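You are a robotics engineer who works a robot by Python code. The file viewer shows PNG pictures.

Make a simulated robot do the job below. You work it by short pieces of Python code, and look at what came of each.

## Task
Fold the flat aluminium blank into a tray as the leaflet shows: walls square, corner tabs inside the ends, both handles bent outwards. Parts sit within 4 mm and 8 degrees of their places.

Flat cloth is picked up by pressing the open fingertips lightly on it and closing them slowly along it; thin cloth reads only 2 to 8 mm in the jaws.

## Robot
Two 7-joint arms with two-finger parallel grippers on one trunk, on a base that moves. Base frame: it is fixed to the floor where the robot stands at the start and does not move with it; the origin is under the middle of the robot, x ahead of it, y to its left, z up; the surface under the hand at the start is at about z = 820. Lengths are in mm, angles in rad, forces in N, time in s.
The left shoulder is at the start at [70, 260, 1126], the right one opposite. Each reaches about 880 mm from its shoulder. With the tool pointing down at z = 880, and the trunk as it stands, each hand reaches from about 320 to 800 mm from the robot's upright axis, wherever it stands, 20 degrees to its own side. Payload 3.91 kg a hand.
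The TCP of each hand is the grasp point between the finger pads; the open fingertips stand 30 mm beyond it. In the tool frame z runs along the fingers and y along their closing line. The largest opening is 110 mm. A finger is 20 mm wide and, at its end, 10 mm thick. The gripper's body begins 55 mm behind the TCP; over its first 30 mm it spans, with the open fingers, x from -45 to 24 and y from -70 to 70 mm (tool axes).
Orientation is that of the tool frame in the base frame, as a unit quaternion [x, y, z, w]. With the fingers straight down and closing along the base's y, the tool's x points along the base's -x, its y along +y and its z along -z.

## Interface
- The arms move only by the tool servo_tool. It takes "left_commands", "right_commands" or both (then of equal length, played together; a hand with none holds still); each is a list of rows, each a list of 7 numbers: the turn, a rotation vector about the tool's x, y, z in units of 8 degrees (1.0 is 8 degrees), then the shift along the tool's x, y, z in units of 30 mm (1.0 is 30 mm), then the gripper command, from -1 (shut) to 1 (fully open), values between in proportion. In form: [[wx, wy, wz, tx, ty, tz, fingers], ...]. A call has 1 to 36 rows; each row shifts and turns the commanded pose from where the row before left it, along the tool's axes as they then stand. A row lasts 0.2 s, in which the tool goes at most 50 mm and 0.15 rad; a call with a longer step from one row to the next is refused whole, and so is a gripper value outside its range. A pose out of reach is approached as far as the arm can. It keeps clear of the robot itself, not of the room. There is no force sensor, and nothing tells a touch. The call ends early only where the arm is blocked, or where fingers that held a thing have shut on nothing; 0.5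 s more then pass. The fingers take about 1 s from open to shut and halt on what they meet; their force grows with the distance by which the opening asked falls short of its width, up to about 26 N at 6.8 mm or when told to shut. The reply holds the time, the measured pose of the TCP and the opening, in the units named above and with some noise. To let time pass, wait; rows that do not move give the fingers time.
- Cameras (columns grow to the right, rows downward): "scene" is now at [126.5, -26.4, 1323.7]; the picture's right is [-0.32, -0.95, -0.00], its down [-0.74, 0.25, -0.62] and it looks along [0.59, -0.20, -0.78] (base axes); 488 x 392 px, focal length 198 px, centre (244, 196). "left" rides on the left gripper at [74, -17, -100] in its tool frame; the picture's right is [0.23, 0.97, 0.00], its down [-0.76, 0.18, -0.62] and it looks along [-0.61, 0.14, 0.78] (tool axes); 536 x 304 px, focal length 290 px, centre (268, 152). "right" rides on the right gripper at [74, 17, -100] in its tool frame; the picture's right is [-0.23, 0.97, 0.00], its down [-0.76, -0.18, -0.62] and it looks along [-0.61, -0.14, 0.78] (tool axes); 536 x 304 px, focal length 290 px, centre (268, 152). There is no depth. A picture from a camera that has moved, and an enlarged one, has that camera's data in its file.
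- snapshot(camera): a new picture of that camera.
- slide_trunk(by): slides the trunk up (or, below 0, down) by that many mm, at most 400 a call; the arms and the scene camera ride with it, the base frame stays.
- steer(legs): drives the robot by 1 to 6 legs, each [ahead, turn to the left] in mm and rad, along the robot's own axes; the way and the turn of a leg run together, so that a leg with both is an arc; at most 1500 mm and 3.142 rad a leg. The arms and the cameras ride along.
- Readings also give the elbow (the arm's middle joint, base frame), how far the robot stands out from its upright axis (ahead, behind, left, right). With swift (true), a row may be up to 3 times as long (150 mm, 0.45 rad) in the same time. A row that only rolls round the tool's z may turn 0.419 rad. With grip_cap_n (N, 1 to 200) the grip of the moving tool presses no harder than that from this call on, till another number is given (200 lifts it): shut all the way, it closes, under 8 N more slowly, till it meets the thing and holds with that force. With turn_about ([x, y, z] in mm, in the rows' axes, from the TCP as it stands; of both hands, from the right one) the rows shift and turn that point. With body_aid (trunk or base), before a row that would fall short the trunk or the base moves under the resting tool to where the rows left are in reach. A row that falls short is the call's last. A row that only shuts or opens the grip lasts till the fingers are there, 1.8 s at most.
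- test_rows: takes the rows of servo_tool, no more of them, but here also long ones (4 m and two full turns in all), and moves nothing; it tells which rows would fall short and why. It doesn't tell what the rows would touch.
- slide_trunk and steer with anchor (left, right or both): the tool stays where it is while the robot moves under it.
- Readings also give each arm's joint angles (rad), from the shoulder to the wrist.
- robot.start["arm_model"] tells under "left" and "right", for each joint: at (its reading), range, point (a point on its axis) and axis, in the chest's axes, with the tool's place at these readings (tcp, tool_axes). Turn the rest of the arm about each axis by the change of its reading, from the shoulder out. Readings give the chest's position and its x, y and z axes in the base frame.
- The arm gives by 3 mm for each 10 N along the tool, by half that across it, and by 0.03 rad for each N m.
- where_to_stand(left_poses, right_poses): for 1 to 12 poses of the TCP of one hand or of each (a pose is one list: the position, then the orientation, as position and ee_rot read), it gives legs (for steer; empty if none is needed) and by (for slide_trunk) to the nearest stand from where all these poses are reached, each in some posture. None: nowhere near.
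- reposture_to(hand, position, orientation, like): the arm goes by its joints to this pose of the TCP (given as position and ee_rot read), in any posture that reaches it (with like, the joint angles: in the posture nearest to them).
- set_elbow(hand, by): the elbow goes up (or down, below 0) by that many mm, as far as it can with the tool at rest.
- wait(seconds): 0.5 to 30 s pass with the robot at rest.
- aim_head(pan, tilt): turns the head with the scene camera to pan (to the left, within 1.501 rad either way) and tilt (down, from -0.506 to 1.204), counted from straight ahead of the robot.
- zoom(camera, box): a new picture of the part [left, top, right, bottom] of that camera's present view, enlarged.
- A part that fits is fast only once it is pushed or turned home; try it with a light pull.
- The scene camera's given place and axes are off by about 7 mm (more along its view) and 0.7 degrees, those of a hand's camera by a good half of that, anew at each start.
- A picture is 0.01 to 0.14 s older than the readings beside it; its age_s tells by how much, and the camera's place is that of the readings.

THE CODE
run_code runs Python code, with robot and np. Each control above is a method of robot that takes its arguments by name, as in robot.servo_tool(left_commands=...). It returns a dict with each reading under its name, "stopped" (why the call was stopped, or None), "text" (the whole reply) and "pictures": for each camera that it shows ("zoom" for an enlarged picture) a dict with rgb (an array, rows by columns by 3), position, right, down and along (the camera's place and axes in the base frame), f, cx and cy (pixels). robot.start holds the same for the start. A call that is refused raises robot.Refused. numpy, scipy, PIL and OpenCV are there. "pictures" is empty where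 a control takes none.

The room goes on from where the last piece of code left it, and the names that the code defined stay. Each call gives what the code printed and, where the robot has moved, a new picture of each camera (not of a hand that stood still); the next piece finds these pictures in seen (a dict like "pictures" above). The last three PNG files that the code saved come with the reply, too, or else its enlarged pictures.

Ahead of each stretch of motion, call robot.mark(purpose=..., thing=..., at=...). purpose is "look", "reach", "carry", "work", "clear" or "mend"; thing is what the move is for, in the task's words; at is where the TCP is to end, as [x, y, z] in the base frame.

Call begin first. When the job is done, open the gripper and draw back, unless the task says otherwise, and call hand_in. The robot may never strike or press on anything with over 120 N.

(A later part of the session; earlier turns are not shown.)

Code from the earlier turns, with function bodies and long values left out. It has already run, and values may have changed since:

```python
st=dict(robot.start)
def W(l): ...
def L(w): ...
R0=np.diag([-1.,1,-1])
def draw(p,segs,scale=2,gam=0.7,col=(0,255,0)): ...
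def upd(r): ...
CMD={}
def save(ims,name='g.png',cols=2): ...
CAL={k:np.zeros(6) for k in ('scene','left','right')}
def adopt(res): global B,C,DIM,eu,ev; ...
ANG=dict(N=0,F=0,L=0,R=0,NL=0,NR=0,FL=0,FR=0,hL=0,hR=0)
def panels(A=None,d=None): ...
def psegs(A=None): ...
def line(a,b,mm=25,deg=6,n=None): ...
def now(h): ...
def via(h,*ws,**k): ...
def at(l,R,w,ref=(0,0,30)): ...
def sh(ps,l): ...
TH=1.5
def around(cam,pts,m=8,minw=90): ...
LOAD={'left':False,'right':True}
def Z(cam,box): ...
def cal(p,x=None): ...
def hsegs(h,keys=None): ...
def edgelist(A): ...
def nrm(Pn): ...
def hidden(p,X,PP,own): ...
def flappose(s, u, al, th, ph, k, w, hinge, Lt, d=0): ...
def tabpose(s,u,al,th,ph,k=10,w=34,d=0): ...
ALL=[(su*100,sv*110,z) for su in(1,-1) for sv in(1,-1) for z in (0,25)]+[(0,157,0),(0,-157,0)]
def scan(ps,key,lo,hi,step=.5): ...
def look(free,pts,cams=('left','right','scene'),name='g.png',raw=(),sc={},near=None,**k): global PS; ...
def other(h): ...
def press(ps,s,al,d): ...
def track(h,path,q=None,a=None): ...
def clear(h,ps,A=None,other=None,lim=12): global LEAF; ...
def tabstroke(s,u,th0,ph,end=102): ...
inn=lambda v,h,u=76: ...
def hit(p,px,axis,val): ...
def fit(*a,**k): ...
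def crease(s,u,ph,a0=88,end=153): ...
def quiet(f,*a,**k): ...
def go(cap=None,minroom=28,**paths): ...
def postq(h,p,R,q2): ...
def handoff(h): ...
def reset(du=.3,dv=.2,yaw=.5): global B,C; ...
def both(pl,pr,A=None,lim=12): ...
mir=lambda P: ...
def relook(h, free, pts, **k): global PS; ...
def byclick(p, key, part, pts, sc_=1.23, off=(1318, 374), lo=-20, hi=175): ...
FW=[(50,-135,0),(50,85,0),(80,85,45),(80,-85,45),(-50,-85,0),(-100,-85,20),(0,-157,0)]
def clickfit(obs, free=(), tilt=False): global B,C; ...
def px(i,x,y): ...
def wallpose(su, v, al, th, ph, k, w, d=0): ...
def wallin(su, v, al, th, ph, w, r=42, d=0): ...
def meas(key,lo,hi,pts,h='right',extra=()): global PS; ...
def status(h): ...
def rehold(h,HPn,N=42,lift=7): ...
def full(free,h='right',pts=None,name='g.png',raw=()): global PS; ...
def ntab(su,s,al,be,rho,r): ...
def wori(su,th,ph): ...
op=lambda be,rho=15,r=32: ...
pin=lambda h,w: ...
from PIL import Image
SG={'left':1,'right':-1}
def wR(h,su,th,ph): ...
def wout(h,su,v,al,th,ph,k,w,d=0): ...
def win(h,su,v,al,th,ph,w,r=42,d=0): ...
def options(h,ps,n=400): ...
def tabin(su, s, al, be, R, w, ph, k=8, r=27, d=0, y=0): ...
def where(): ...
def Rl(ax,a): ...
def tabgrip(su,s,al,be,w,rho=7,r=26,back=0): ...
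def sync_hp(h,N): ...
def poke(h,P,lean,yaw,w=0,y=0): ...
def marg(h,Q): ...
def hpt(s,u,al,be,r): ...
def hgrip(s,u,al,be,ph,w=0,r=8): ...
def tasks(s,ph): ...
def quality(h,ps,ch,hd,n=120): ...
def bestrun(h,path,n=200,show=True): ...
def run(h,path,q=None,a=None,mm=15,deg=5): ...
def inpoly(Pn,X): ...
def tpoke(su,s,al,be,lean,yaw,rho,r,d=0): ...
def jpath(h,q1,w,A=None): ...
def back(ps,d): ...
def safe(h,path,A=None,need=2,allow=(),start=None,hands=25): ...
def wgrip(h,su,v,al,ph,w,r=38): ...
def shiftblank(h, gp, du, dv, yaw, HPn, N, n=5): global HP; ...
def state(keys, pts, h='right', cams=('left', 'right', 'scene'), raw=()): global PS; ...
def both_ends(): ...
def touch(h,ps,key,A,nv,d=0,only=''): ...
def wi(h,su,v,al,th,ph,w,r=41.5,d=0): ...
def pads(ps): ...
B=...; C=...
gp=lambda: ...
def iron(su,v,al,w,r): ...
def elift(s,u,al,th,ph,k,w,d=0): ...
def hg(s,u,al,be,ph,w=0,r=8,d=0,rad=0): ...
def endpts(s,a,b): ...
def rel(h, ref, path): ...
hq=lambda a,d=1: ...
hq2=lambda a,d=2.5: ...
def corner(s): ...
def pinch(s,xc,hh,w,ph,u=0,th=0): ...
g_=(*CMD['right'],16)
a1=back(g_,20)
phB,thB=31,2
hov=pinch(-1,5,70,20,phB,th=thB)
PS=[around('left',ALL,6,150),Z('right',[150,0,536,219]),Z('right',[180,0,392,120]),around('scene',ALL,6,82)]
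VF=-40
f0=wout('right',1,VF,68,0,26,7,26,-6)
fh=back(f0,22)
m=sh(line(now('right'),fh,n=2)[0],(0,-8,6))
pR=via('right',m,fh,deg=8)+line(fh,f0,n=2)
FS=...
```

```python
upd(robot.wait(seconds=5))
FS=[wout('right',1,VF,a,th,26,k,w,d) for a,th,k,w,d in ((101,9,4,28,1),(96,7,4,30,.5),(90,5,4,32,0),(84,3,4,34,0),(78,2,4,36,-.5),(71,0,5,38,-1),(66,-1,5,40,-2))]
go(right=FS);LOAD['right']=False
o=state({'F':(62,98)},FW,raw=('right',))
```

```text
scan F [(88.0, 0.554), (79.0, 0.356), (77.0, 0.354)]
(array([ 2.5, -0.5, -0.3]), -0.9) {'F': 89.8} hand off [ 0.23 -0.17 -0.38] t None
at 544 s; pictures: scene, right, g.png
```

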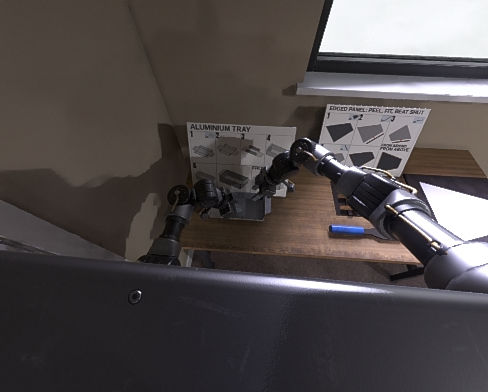

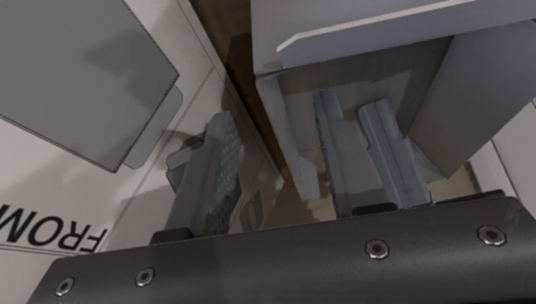

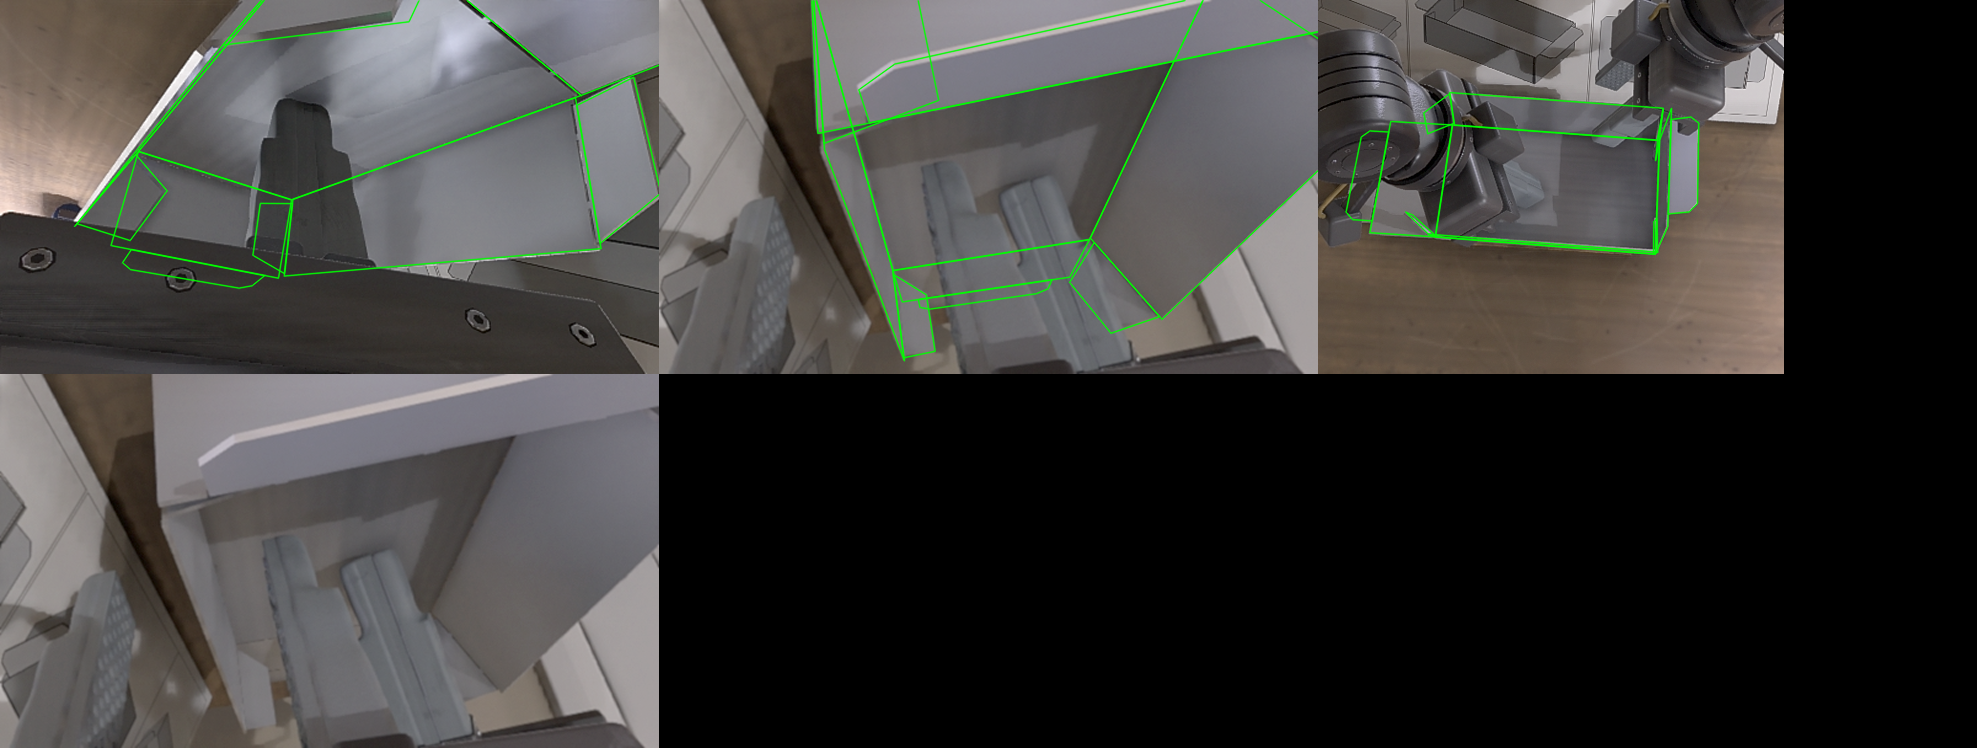

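```python
def wide(h,s,al,lean,w=86,r=26,d=0,u=0):
    # fingers closing along u, both tips on the end wall's outer face; r is the place of the tips' middle
    a=np.radians(al);R=B@Rl('x',-s*lean)@Rl('z',-90*SG[h])@R0;n=np.array([0,s*np.sin(a),-np.cos(a)])
    gap=9.5*abs(np.sin(np.radians(180-al-lean)))
    return at(np.array([u,s*(DIM[1]+r*np.cos(a)),-TH/2+r*np.sin(a)])+n*(TH/2+gap-d),R,w)
for l0_,l1_ in ((17,17),(25,17),(10,10),(35,17),(17,5),(8,0)):
    print(l0_,l1_)
    for h,s in (('left',1),('right',-1),('right',1)):
        print('   ',h,s,end=' ');bestrun(h,[wide(h,s,85,l0_),wide(h,s,120,l0_),wide(h,s,161,l1_)])
print(clear('right',wide('right',-1,161,17),{'R':161,'hR':63,'NR':170,'FR':170,'N':61,'F':61},other('right'),lim=15))
print(clear('right',wide('right',-1,85,17),{'R':85,'hR':63,'NR':94,'FR':94,'N':68,'F':68},other('right'),lim=15))
print(clear('right',wide('right',-1,120,17),{'R':120,'hR':63,'NR':146,'FR':146,'N':65,'F':65},other('right'),lim=15))
```

```text
17 17
    left 1 margin 0.14 room 120.0 from [ 0.28 -0.19 -0.11  1.46  0.77 -1.78 -2.17] to [ 0.29 -0.26 -0.11  1.38  0.77 -1.68 -2.16]
    right -1 margin 0.5 room 200.0 from [ 1.09  0.3  -1.68  1.35 -0.96 -0.22  0.93] to [ 1.07  0.2  -1.69  1.24 -0.94 -0.22  0.92]
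    right 1 none
25 17
    left 1 margin 0.14 room 120.0 from [ 0.34 -0.23  0.01  1.38  1.05 -1.82 -2.54] to [ 0.34 -0.26 -0.15  1.3   1.1  -1.68 -2.43]
    right -1 margin 0.53 room 200.0 from [ 1.04  0.38 -1.64  1.37 -0.85 -0.14  0.83] to [ 1.06  0.2  -1.68  1.24 -0.94 -0.23  0.91]
    right 1 none
10 10
    left 1 margin 0.21 room 117.0 from [ 0.26 -0.14 -0.19  1.5   0.46 -1.76 -1.8 ] to [ 0.27 -0.19 -0.23  1.42  0.47 -1.69 -1.76]
    right -1 margin 0.38 room 200.0 from [ 1.11  0.22 -1.68  1.3  -1.08 -0.28  0.99] to [ 1.09  0.12 -1.7   1.18 -1.06 -0.28  0.98]
    right 1 none
35 17
    left 1 margin 0.11 room 120.0 from [ 0.41 -0.25  0.18  1.26  1.24 -1.9  -2.86] to [ 0.39 -0.28 -0.14  1.22  1.36 -1.66 -2.69]
    right -1 margin 0.59 room 200.0 from [ 1.03  0.44 -1.71  1.37 -0.64  0.03  0.78] to [ 1.11  0.19 -1.79  1.26 -0.88 -0.18  0.98]
    right 1 none
17 5
    left 1 margin 0.21 room 120.0 from [ 0.33 -0.16 -0.2   1.4   1.06 -1.8  -2.38] to [ 0.37 -0.15 -0.5   1.28  1.13 -1.71 -2.17]
    right -1 margin 0.36 room 200.0 from [ 1.1   0.3  -1.69  1.35 -0.95 -0.22  0.94] to [ 1.12  0.05 -1.76  1.13 -1.11 -0.27  1.04]
    right 1 none
8 0
    left 1 margin 0.25 room 115.0 from [ 0.25 -0.14 -0.16  1.51  0.23 -1.76 -1.6 ] to [ 0.31 -0.1  -0.43  1.4   0.27 -1.72 -1.39]
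    right -1 margin 0.32 room 200.0 from [ 1.16  0.19 -1.79  1.3  -1.05 -0.24  1.06] to [ 1.16 -0.03 -1.85  1.07 -1.15 -0.24  1.11]
    right 1 none
{'tip+1:base': 5.8, 'tip+1:N': -0.4, 'tip+1:NR': -0.7, 'tip+1:R': -0.0, 'tip+1:hR': 14.5, 'fin+1:N': 8.2, 'fin+1:NR': 6.7, 'tip-1:base': 5.8, 'tip-1:F': -0.4, 'tip-1:FR': -0.7, 'tip-1:R': -0.0, 'tip-1:hR': 14.5, 'fin-1:F': 8.2, 'fin-1:FR': 6.7}
{'tip+1:N': 7.9, 'tip+1:NR': 4.1, 'tip+1:R': -0.5, 'tip+1:hR': 2.5, 'fin+1:R': 6.9, 'fin+1:hR': 2.5, 'tip-1:F': 7.9, 'tip-1:FR': 4.1, 'tip-1:R': -0.5, 'tip-1:hR': 2.5, 'fin-1:R': 6.9, 'fin-1:hR': 2.5}
{'tip+1:N': 6.6, 'tip+1:NR': -0.6, 'tip+1:R': -0.3, 'tip+1:hR': 8.7, 'fin+1:N': 14.6, 'fin+1:NR': 12.9, 'fin+1:hR': 8.8, 'tip-1:F': 6.6, 'tip-1:FR': -0.6, 'tip-1:R': -0.3, 'tip-1:hR': 8.7, 'fin-1:F': 14.6, 'fin-1:FR': 12.9, 'fin-1:hR': 8.8}
at 544 s; pictures: none, as the robot has not moved
```

```python
ANG['N']=68.3
o=full(('F','N'),'right',FW);CMD['right']=(CMD['right'][0]+B@(.6*o),CMD['right'][1])
VI=VF-8.5
pR=[wi('right',1,VI,a,th,26,w,d=d) for a,th,w,d in ((97,0,28,0),(89,0,18,0),(81,-2,16,.5),(72,-4,16,1),(63,-6,16,1.2))]
robot.mark(purpose='work',thing='far long wall: lean it out so the ends can pass',at=pR[-1][0].tolist())
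go(right=pR);upd(robot.wait(seconds=1.2))
def wide(h,s,al,lean,w=81.5,r=37,d=0,u=0):
    # fingers closing along u, the leading corners of both tips on the end wall's outer face at r
    a=np.radians(al);R=B@Rl('x',-s*lean)@Rl('z',-90*SG[h])@R0;n=np.array([0,s*np.sin(a),-np.cos(a)])
    return at(np.array([u,s*(DIM[1]+r*np.cos(a)),-TH/2+r*np.sin(a)])+n*(TH/2-d),R,w,(-9.5,0,30))
r0=wi('right',1,VI,84,-4,26,24);a1=sh(r0,(0,-6,34))
w0=wide('right',-1,85,17,d=-12,w=88);wh=back(w0,42);m=sh(line(a1,wh,n=2)[0],(0,-4,3))
pR=[r0]+line(r0,a1,n=2)+line(a1,m,mm=18)+line(m,wh,mm=18)+line(wh,w0,n=3)
safe('right',pR,{'F':72},start=r0,need=2.5,hands=35)
robot.mark(purpose='reach',thing='right end wall',at=w0[0].tolist())
go(right=pR)
o=state({'F':(62,88),'R':(82,90),'N':(64,72)},endpts(-1,90,62),raw=('left','right','scene'));print(st['right_gripper_width'],st['right_joint angles'])
```

```text
fit n=157 rms 0.63 shift [-0.16 -0.04 -0.01 -0.01 -0.01  0.03] {'F': '89.7+-0.2', 'N': '69.0+-0.4'}
   left 43 [ 0.25  0.55 -0.33  0.12  0.05 -0.1 ]
   right 55 [ 0.34 -0.01 -0.42 -0.02 -0.04  0.01]
   scene 59 [-0.    0.01  0.07 -0.04  0.01 -0.01]
   from start [ 0.22 -1.19 -0.31] -0.62
right true tip - commanded [[-1.79 -0.06 -0.87]]
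right {'tip+1:F': 8.6, 'tip+1:hR': 4.3, 'tip-1:hR': 4.3, 'fin+1:hR': 8.0, 'fin-1:hR': 8.0}
scan F [(66.0, 0.269), (76.0, 0.136), (79.0, 0.133)]
scan R [(85.0, 0.395), (83.0, 0.369)]
scan N [(68.0, 0.49), (66.0, 0.395), (70.0, 0.328)]
(array([-0.9, -1.5, -0.3]), -0.6) {'F': 68.1, 'R': 83.9, 'N': 69.3} hand off [0.05 0.13 0.35] t None
88.0 [0.956, 0.337, -1.389, 1.36, -1.141, -0.353, 0.801]
at 549 s; pictures: scene, right, g.png
```

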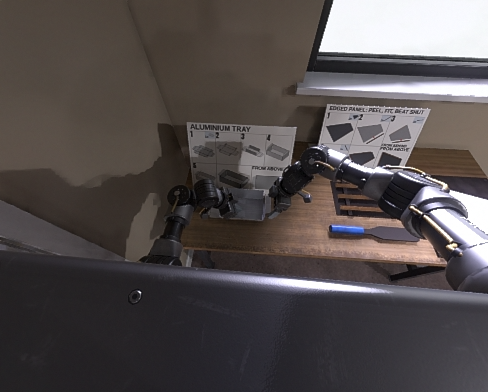

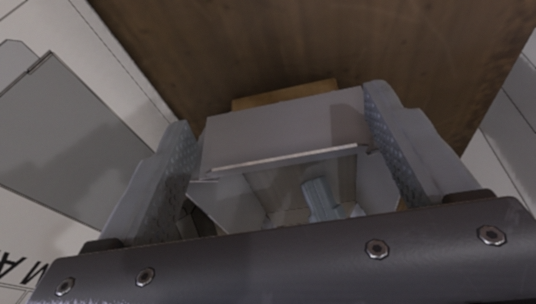

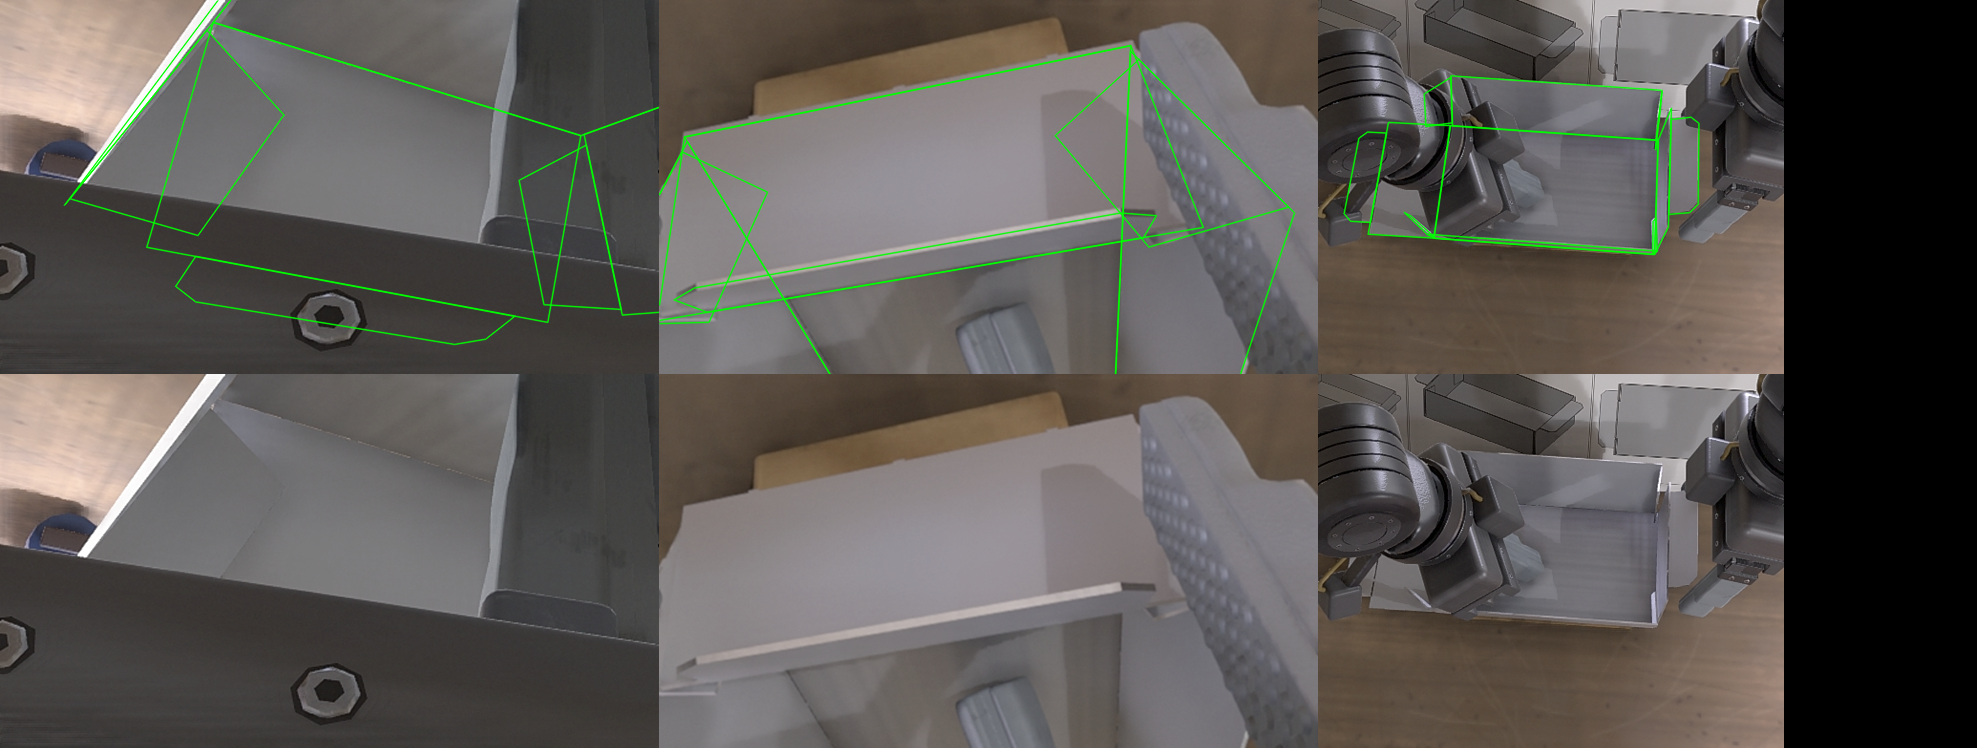

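```python
def centring(h,keys):
    global PS
    PS=[Z(h,[110,20,466,222])];Ck,Bk=C.copy(),B.copy();PS[0]['sig']=2
    quiet(fit,PS,keys,move=False,rng_mm=(3,2,1.5));quiet(fit,PS,keys,move=False,rng_mm=(1.5,1,.8));o=quiet(handoff,h)
    tip=L(CMD[h][0]+30*CMD[h][1][:,2])+o;print({k:round(ANG[k],1) for k in keys},'true tip middle',tip.round(1),'off',o.round(1),'w',st[h+'_gripper_width'])
    ims=[draw(cal(PS[0]),psegs(),1.8),draw(cal(PS[0],CAL[h]),hsegs(h,['tip']),1.8)];return o,ims
o,ims=centring('right',('R','hR'));save(ims,'g.png',2)
```

```text
{'R': 85.3, 'hR': 66.9} true tip middle [   1.  -109.2   33. ] off [-0.2 -0.4  0.8] w 88.0
at 549 s; pictures: g.png
```

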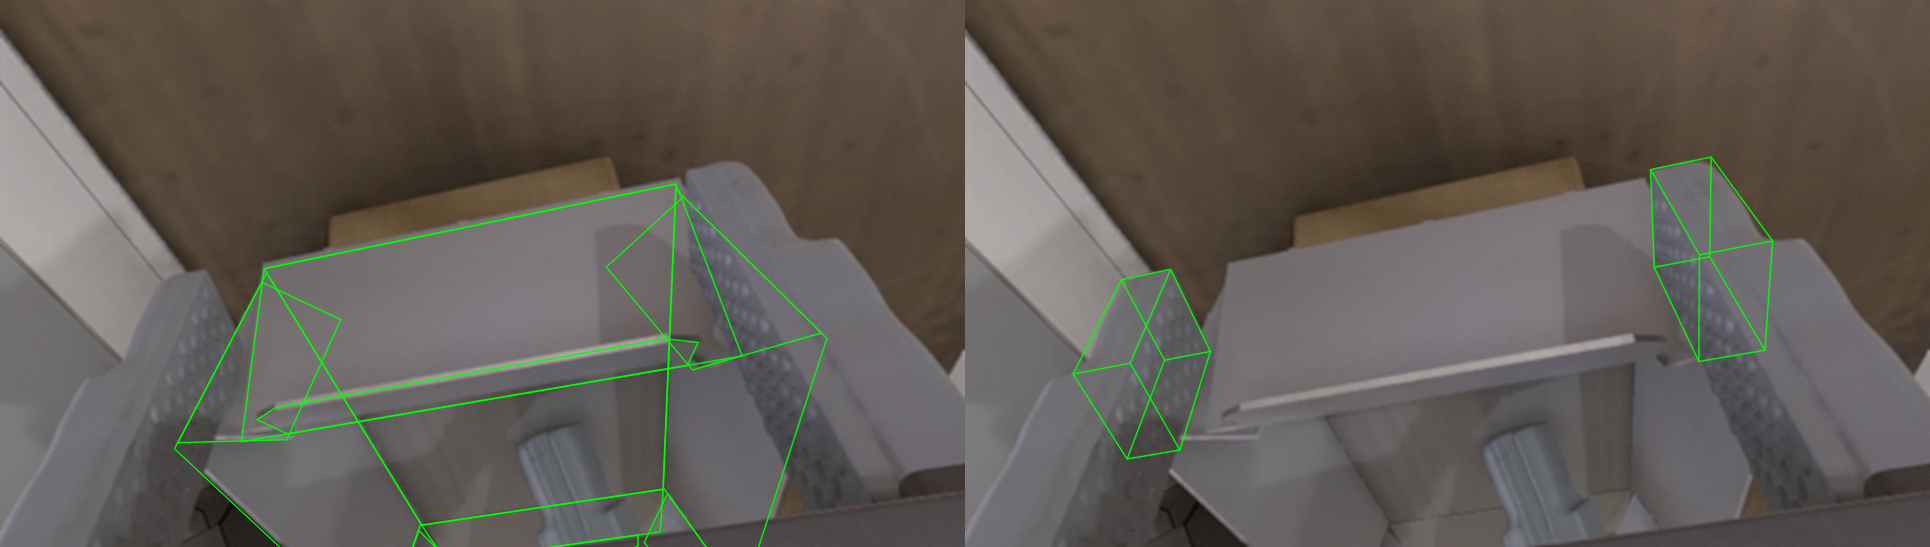

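```python
CMD['right']=(CMD['right'][0]+B@o,CMD['right'][1])
S=[wide('right',-1,85,17,d=-6),wide('right',-1,85,17,d=0)]+[wide('right',-1,a,17,d=d) for a,d in ((92,1),(100,2),(108,3),(116,3.5),(124,4),(132,4.5),(140,4.5),(146,4.5))]
print(clear('right',wide('right',-1,163,17),{'R':163},other('right'),lim=0))
robot.mark(purpose='work',thing='right end wall',at=wide('right',-1,161,17)[0].tolist())
go(right=S);LOAD['right']=True
o=state({'R':(138,152),'hR':(58,70),'NR':(158,172),'FR':(158,172),'N':(55,68),'F':(55,68)},endpts(-1,140,63));im0=np.array(Image.open('g.png'))
o,ims=centring('right',('R','hR'));save([im0,np.hstack([ims[0],draw(PS[0],[],1.8)])],'g.png',1)
```

```text
{'tip+1:R': -0.0, 'tip-1:R': -0.0, 'fin-1:FR': -0.0}
scan R [(148.0, 0.606), (142.0, 0.32)]
scan hR [(62.0, 0.632), (65.0, 0.63)]
scan NR [(160.0, 0.6), (163.0, 0.598), (167.0, 0.447)]
scan FR [(165.0, 0.117), (169.0, 0.109)]
scan N [(63.0, 0.599), (61.0, 0.494), (59.0, 0.405)]
scan F [(57.0, 0.443), (66.0, 0.159)]
(array([-0.3, -3.7, -0.3]), -0.7) {'R': 150.3, 'hR': 61.7, 'NR': 167.6, 'FR': 159.0, 'N': 63.9, 'F': 58.5} hand off [ 1.5  -2.24  3.23] t None
{'R': 150.4, 'hR': 61.4} true tip middle [  0.9 -60.5  17.3] off [ 1.5 -2.3  3.2] w 81.4
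at 552 s; pictures: scene, right, g.png
```

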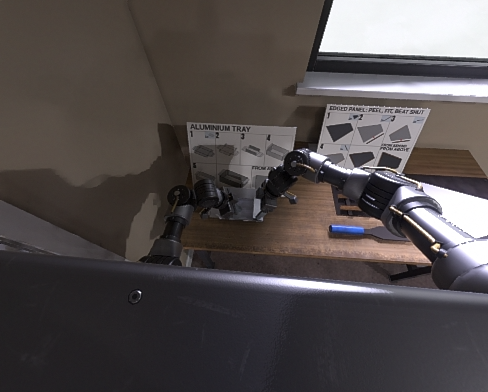

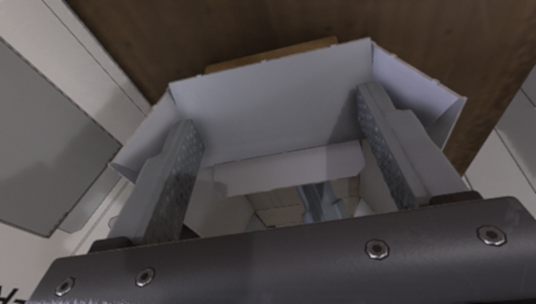

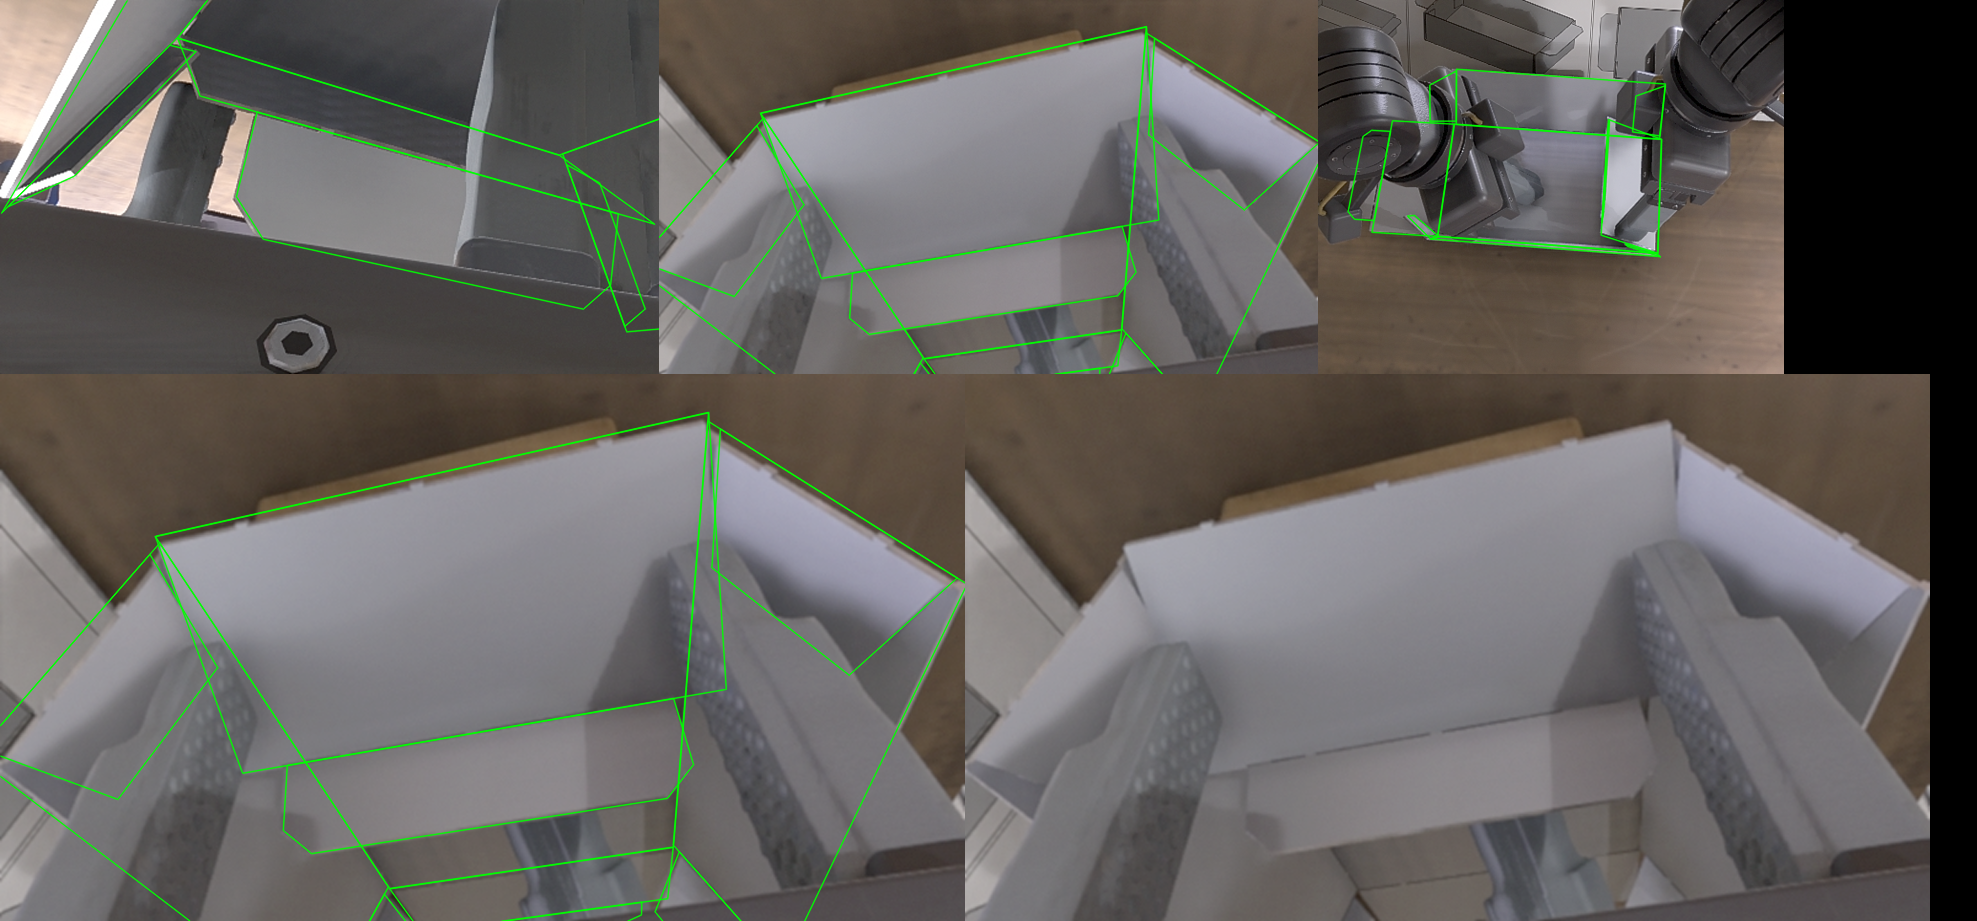

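```python
wq=lambda a,w,u=0:wide('right',-1,a,17,w=w,d=4.5,u=u)
go(right=rel('right',wq(146,81.5),[wq(147,85.5,-.3),wq(148,85.5,-.6),wq(150,85.5,-.6),wq(151.5,85.5,-.6)]))
def wlook(s,lo,hi):
    m='RL'[s>0];h='left' if s>0 else 'right';oh='right' if s>0 else 'left'
    o=state({m:(lo,hi),'N'+m:(162,178),'F'+m:(162,178),'N':(50,66),'F':(50,66)},endpts(s,140,63),h);im0=np.array(Image.open('g.png'));P=panels()
    ims=[draw(around(c_,P[k+m][1:2],0,w_),[],1.23) for c_,k,w_ in ((oh,'N',90),(h,'N',130),(h,'F',130))];save([im0,np.hstack([i[:370] for i in ims])],'g.png',1);print('w',st[h+'_gripper_width'])
wlook(-1,150,160)
```

```text
scan R [(153.0, 0.698)]
scan NR [(168.0, 0.577), (165.0, 0.568), (171.0, 0.518)]
scan FR [(167.0, 0.165)]
scan N [(62.0, 0.553), (60.0, 0.539), (58.0, 0.464)]
scan F [(57.0, 0.519), (64.0, 0.228)]
(array([-0.3, -1.8, -0.3]), -0.4) {'R': 153.7, 'NR': 176.8, 'FR': 165.5, 'N': 61.7, 'F': 61.2} hand off [ 1.24 -1.24  4.51] t None
w 85.1
at 553 s; pictures: scene, right, g.png
```

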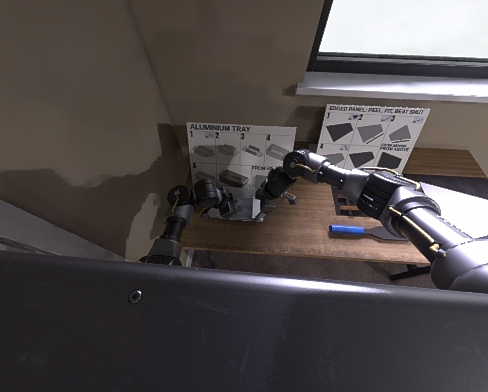

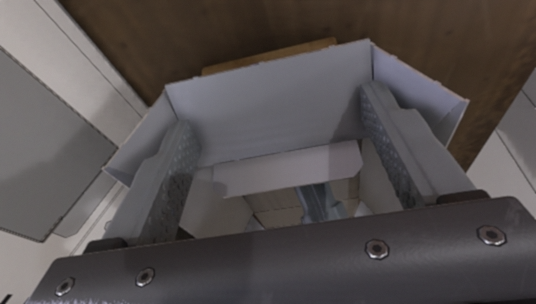

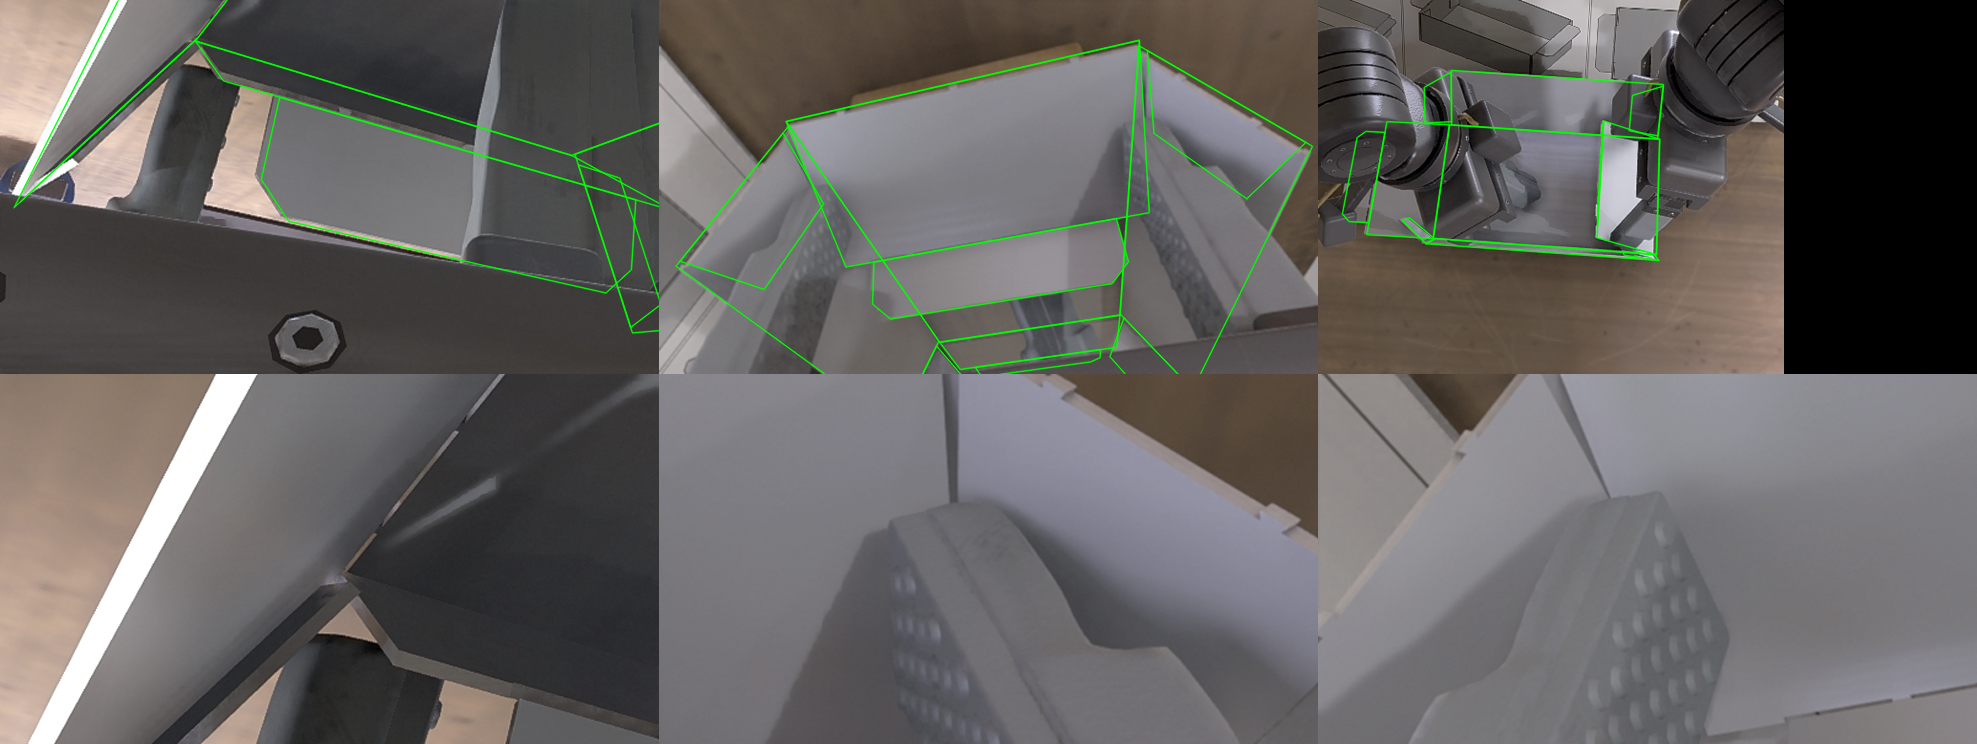

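```python
go(right=rel('right',wq(151.5,85.5),[wq(153.5,85.5),wq(155.5,85.5),wq(157.5,85.5)]));upd(robot.wait(seconds=.5))
wlook(-1,156,166)
```

```text
scan R [(158.0, 0.709)]
scan NR [(169.0, 0.73), (172.0, 0.723), (166.0, 0.532)]
scan FR [(170.0, 0.182)]
scan N [(58.0, 0.785), (60.0, 0.602), (55.0, 0.548)]
scan F [(53.0, 0.546)]
(array([-0.3, -3.4, -0.3]), -0.8) {'R': 158.1, 'NR': 173.2, 'FR': 154.4, 'N': 59.8, 'F': 54.5} hand off [ 1.44 -1.94  5.18] t None
w 85.4
at 555 s; pictures: scene, g.png
```

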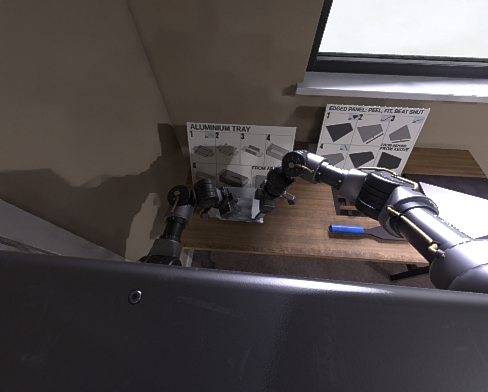

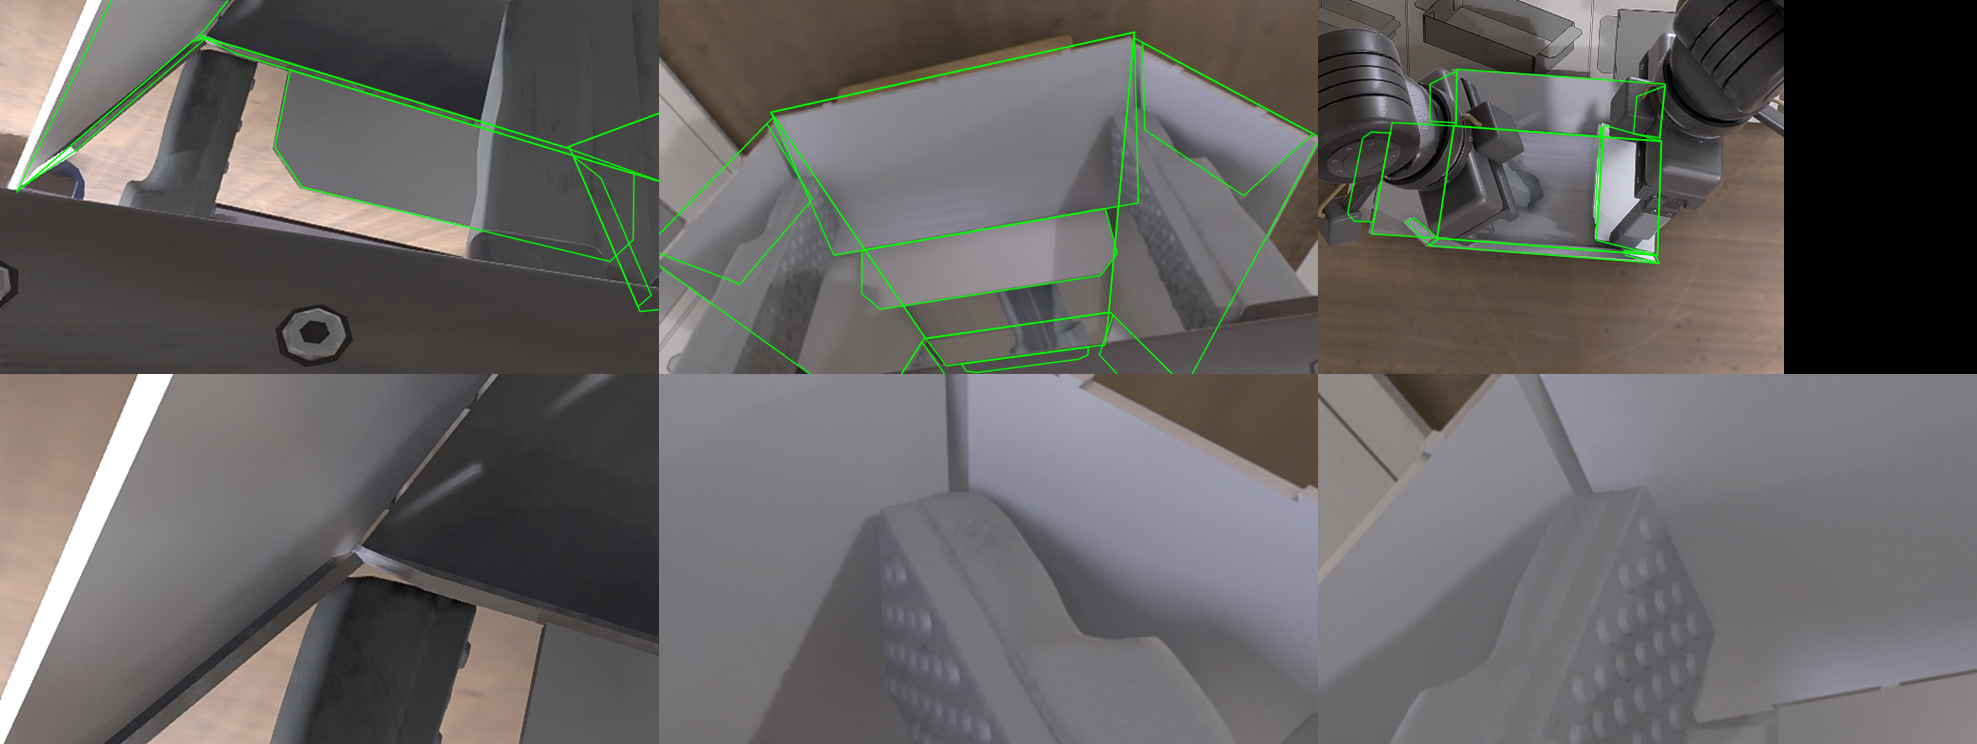

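```python
go(right=rel('right',wq(157.5,85.5),[wq(160,85.5,-.5),wq(162.5,85.5,-1)]));upd(robot.wait(seconds=1))
wlook(-1,157,168)
```

```text
scan R [(166.0, 0.781), (162.0, 0.552), (160.0, 0.539)]
scan NR [(175.0, 0.791), (172.0, 0.645), (163.0, 0.486)]
scan FR [(169.0, 0.131)]
scan N [(55.0, 0.781), (57.0, 0.69), (53.0, 0.553)]
scan F [(65.0, 0.13)]
(array([-0.4, -2.6, -0.3]), -0.9) {'R': 165.5, 'NR': 172.0, 'FR': 176.2, 'N': 55.5, 'F': 54.7} hand off [ 2.14 -0.38  4.43] t None
w 84.4
at 557 s; pictures: scene, right, g.png
```

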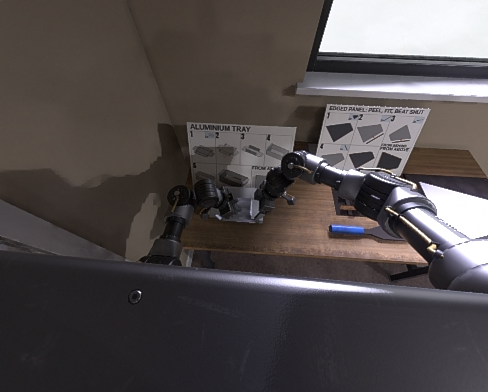

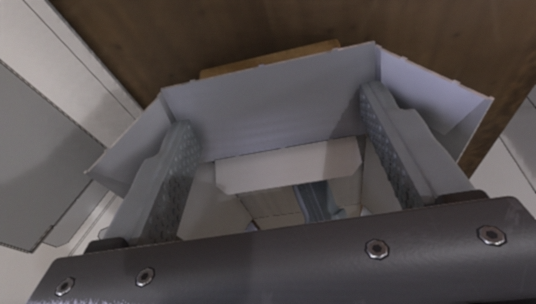

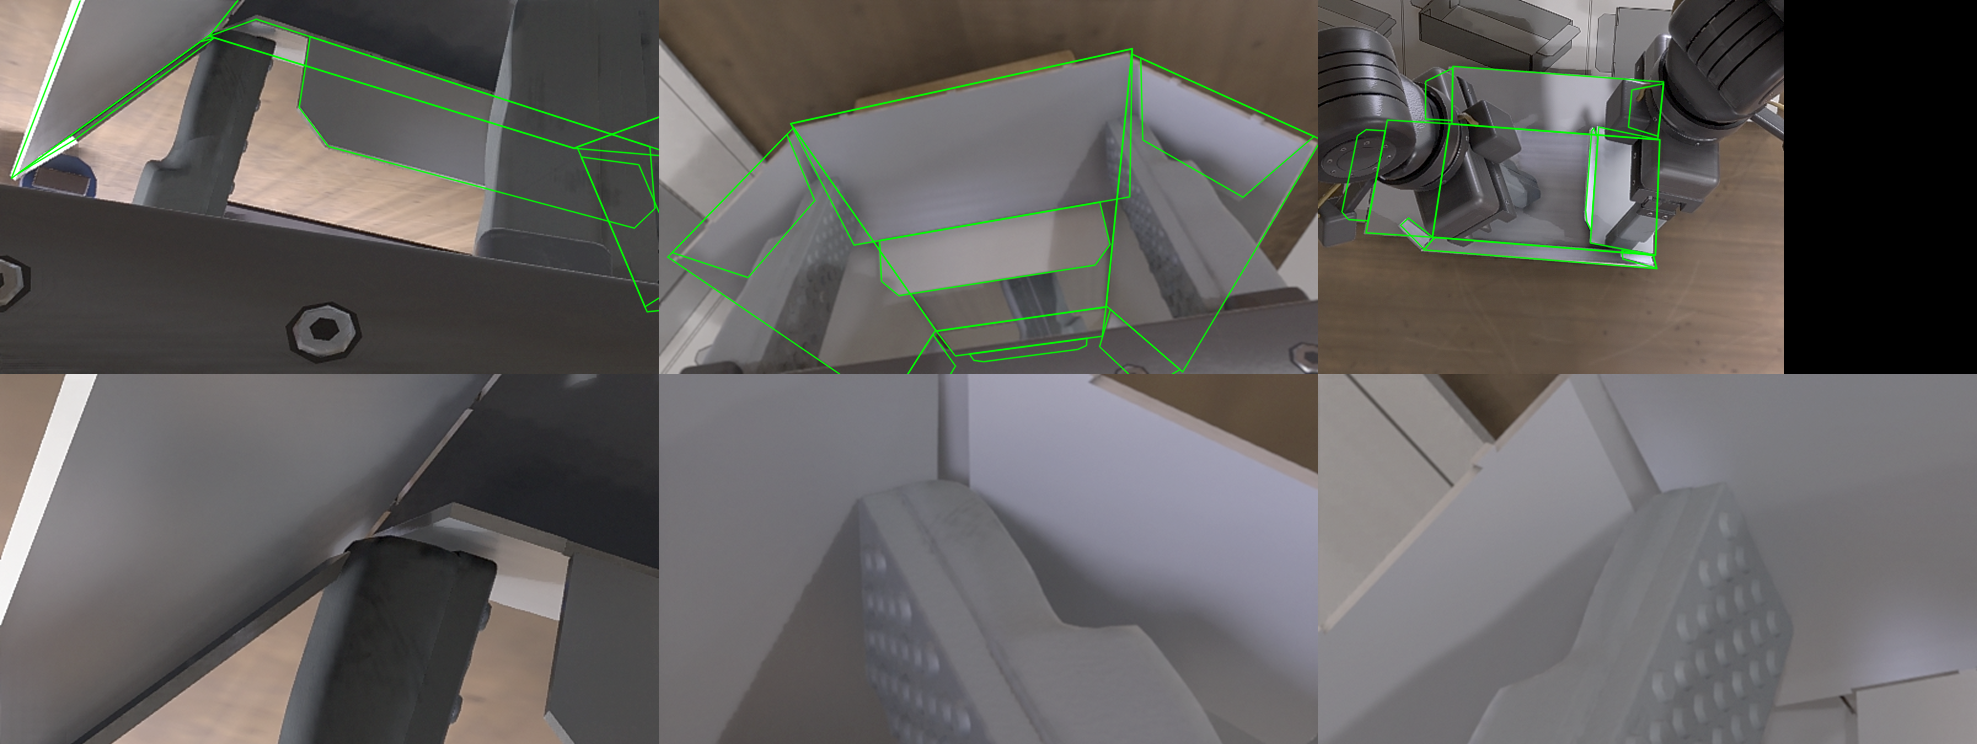

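```python
go(right=rel('right',wq(162.5,85.5,-1),[wq(157,85.5,-1),wq(151,85.5,-1),wq(145,85.5,-1),wq(140,85.5,-1)]))
wlook(-1,138,154)
```

```text
scan R [(149.0, 0.676), (151.0, 0.581), (143.0, 0.359)]
scan NR [(170.0, 0.452), (173.0, 0.43), (177.0, 0.427)]
scan FR [(166.0, 0.222), (164.0, 0.221)]
scan N [(58.0, 0.362), (54.0, 0.362), (62.0, 0.356)]
scan F [(56.0, 0.273), (64.0, 0.267), (59.0, 0.265)]
(array([-0.5, -4.9, -0.3]), -1.0) {'R': 149.7, 'NR': 172.2, 'FR': 142.8, 'N': 66.7, 'F': 33.4} hand off [ 2.35  1.94 -1.92] t None
w 83.0
at 559 s; pictures: scene, right, g.png
```

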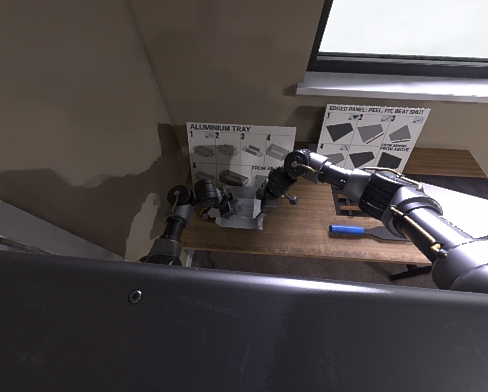

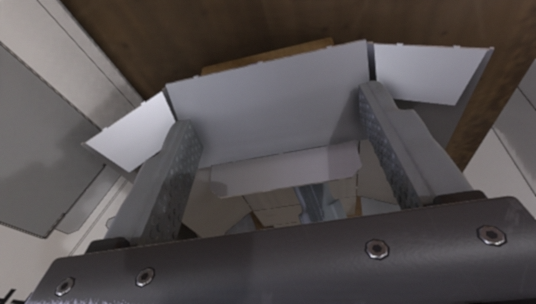

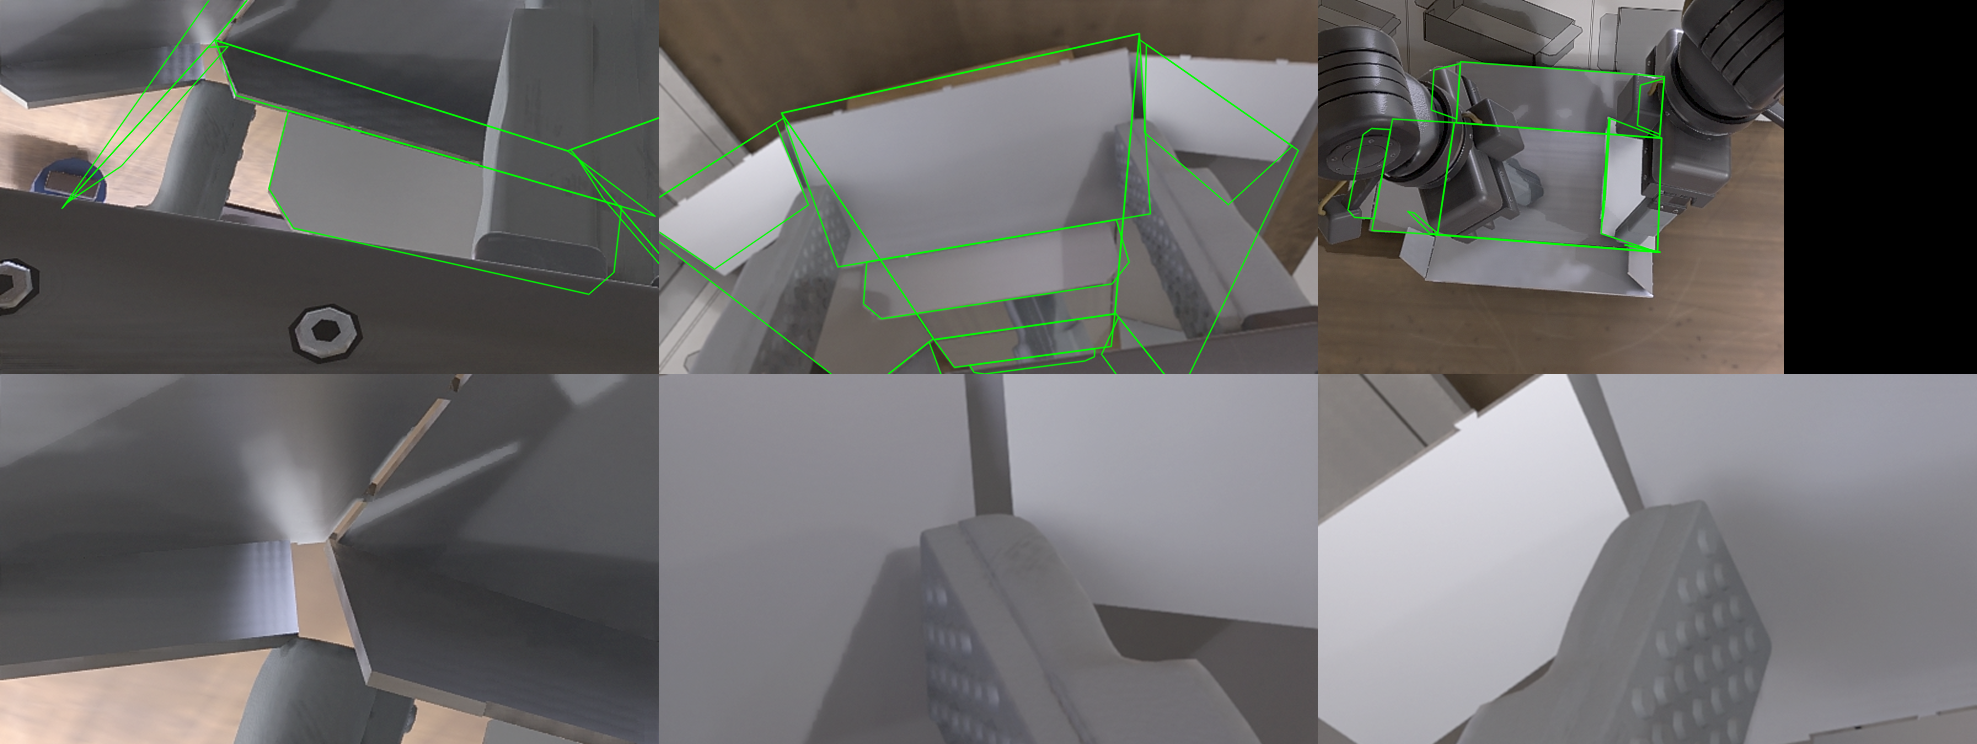

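```python
reset(-0.3,-2.8,-.8)
o=state({'N':(18,40),'F':(22,42),'NR':(135,160),'FR':(135,160),'R':(143,154),'hR':(56,68)},endpts(-1,140,63));im0=np.array(Image.open('g.png'))
o,ims=centring('right',('R','hR','N','F','NR','FR'));save([im0,np.hstack([ims[0],draw(PS[0],[],1.8)])],'g.png',1)
tp=CMD['right'][0]+B@o;P=panels()
for k in ('NR','FR'): print(k,P[k][1].round(1),'in tool',(CMD['right'][1].T@(W(P[k][1])-tp)).round(1))
```

```text
scan N [(27.0, 0.562), (36.0, 0.517), (34.0, 0.492)]
scan F [(31.0, 0.534), (36.0, 0.452)]
scan NR [(145.0, 0.741), (141.0, 0.598), (137.0, 0.4)]
scan FR [(153.0, 0.324), (147.0, 0.319)]
scan R [(149.0, 0.646)]
scan hR [(65.0, 0.489), (59.0, 0.413)]
(array([-0.1, -0.4, -0.3]), -0.7) {'N': 24.1, 'F': 32.5, 'NR': 138.4, 'FR': 145.5, 'R': 148.9, 'hR': 67.5} hand off [ 1.05  1.01 -0.22] t None
{'R': 147.8, 'hR': 69.2, 'N': 24.1, 'F': 31.7, 'NR': 144.8, 'FR': 144.1} true tip middle [ -1.3 -63.1  17.4] off [ 1.   0.4 -0. ] w 83.0
NR [-52.8 -62.7  15.9] in tool [ 0.1 51.5 31.6]
FR [ 50.4 -62.9  16.3] in tool [  0.1 -51.8  31.1]
at 559 s; pictures: g.png
```

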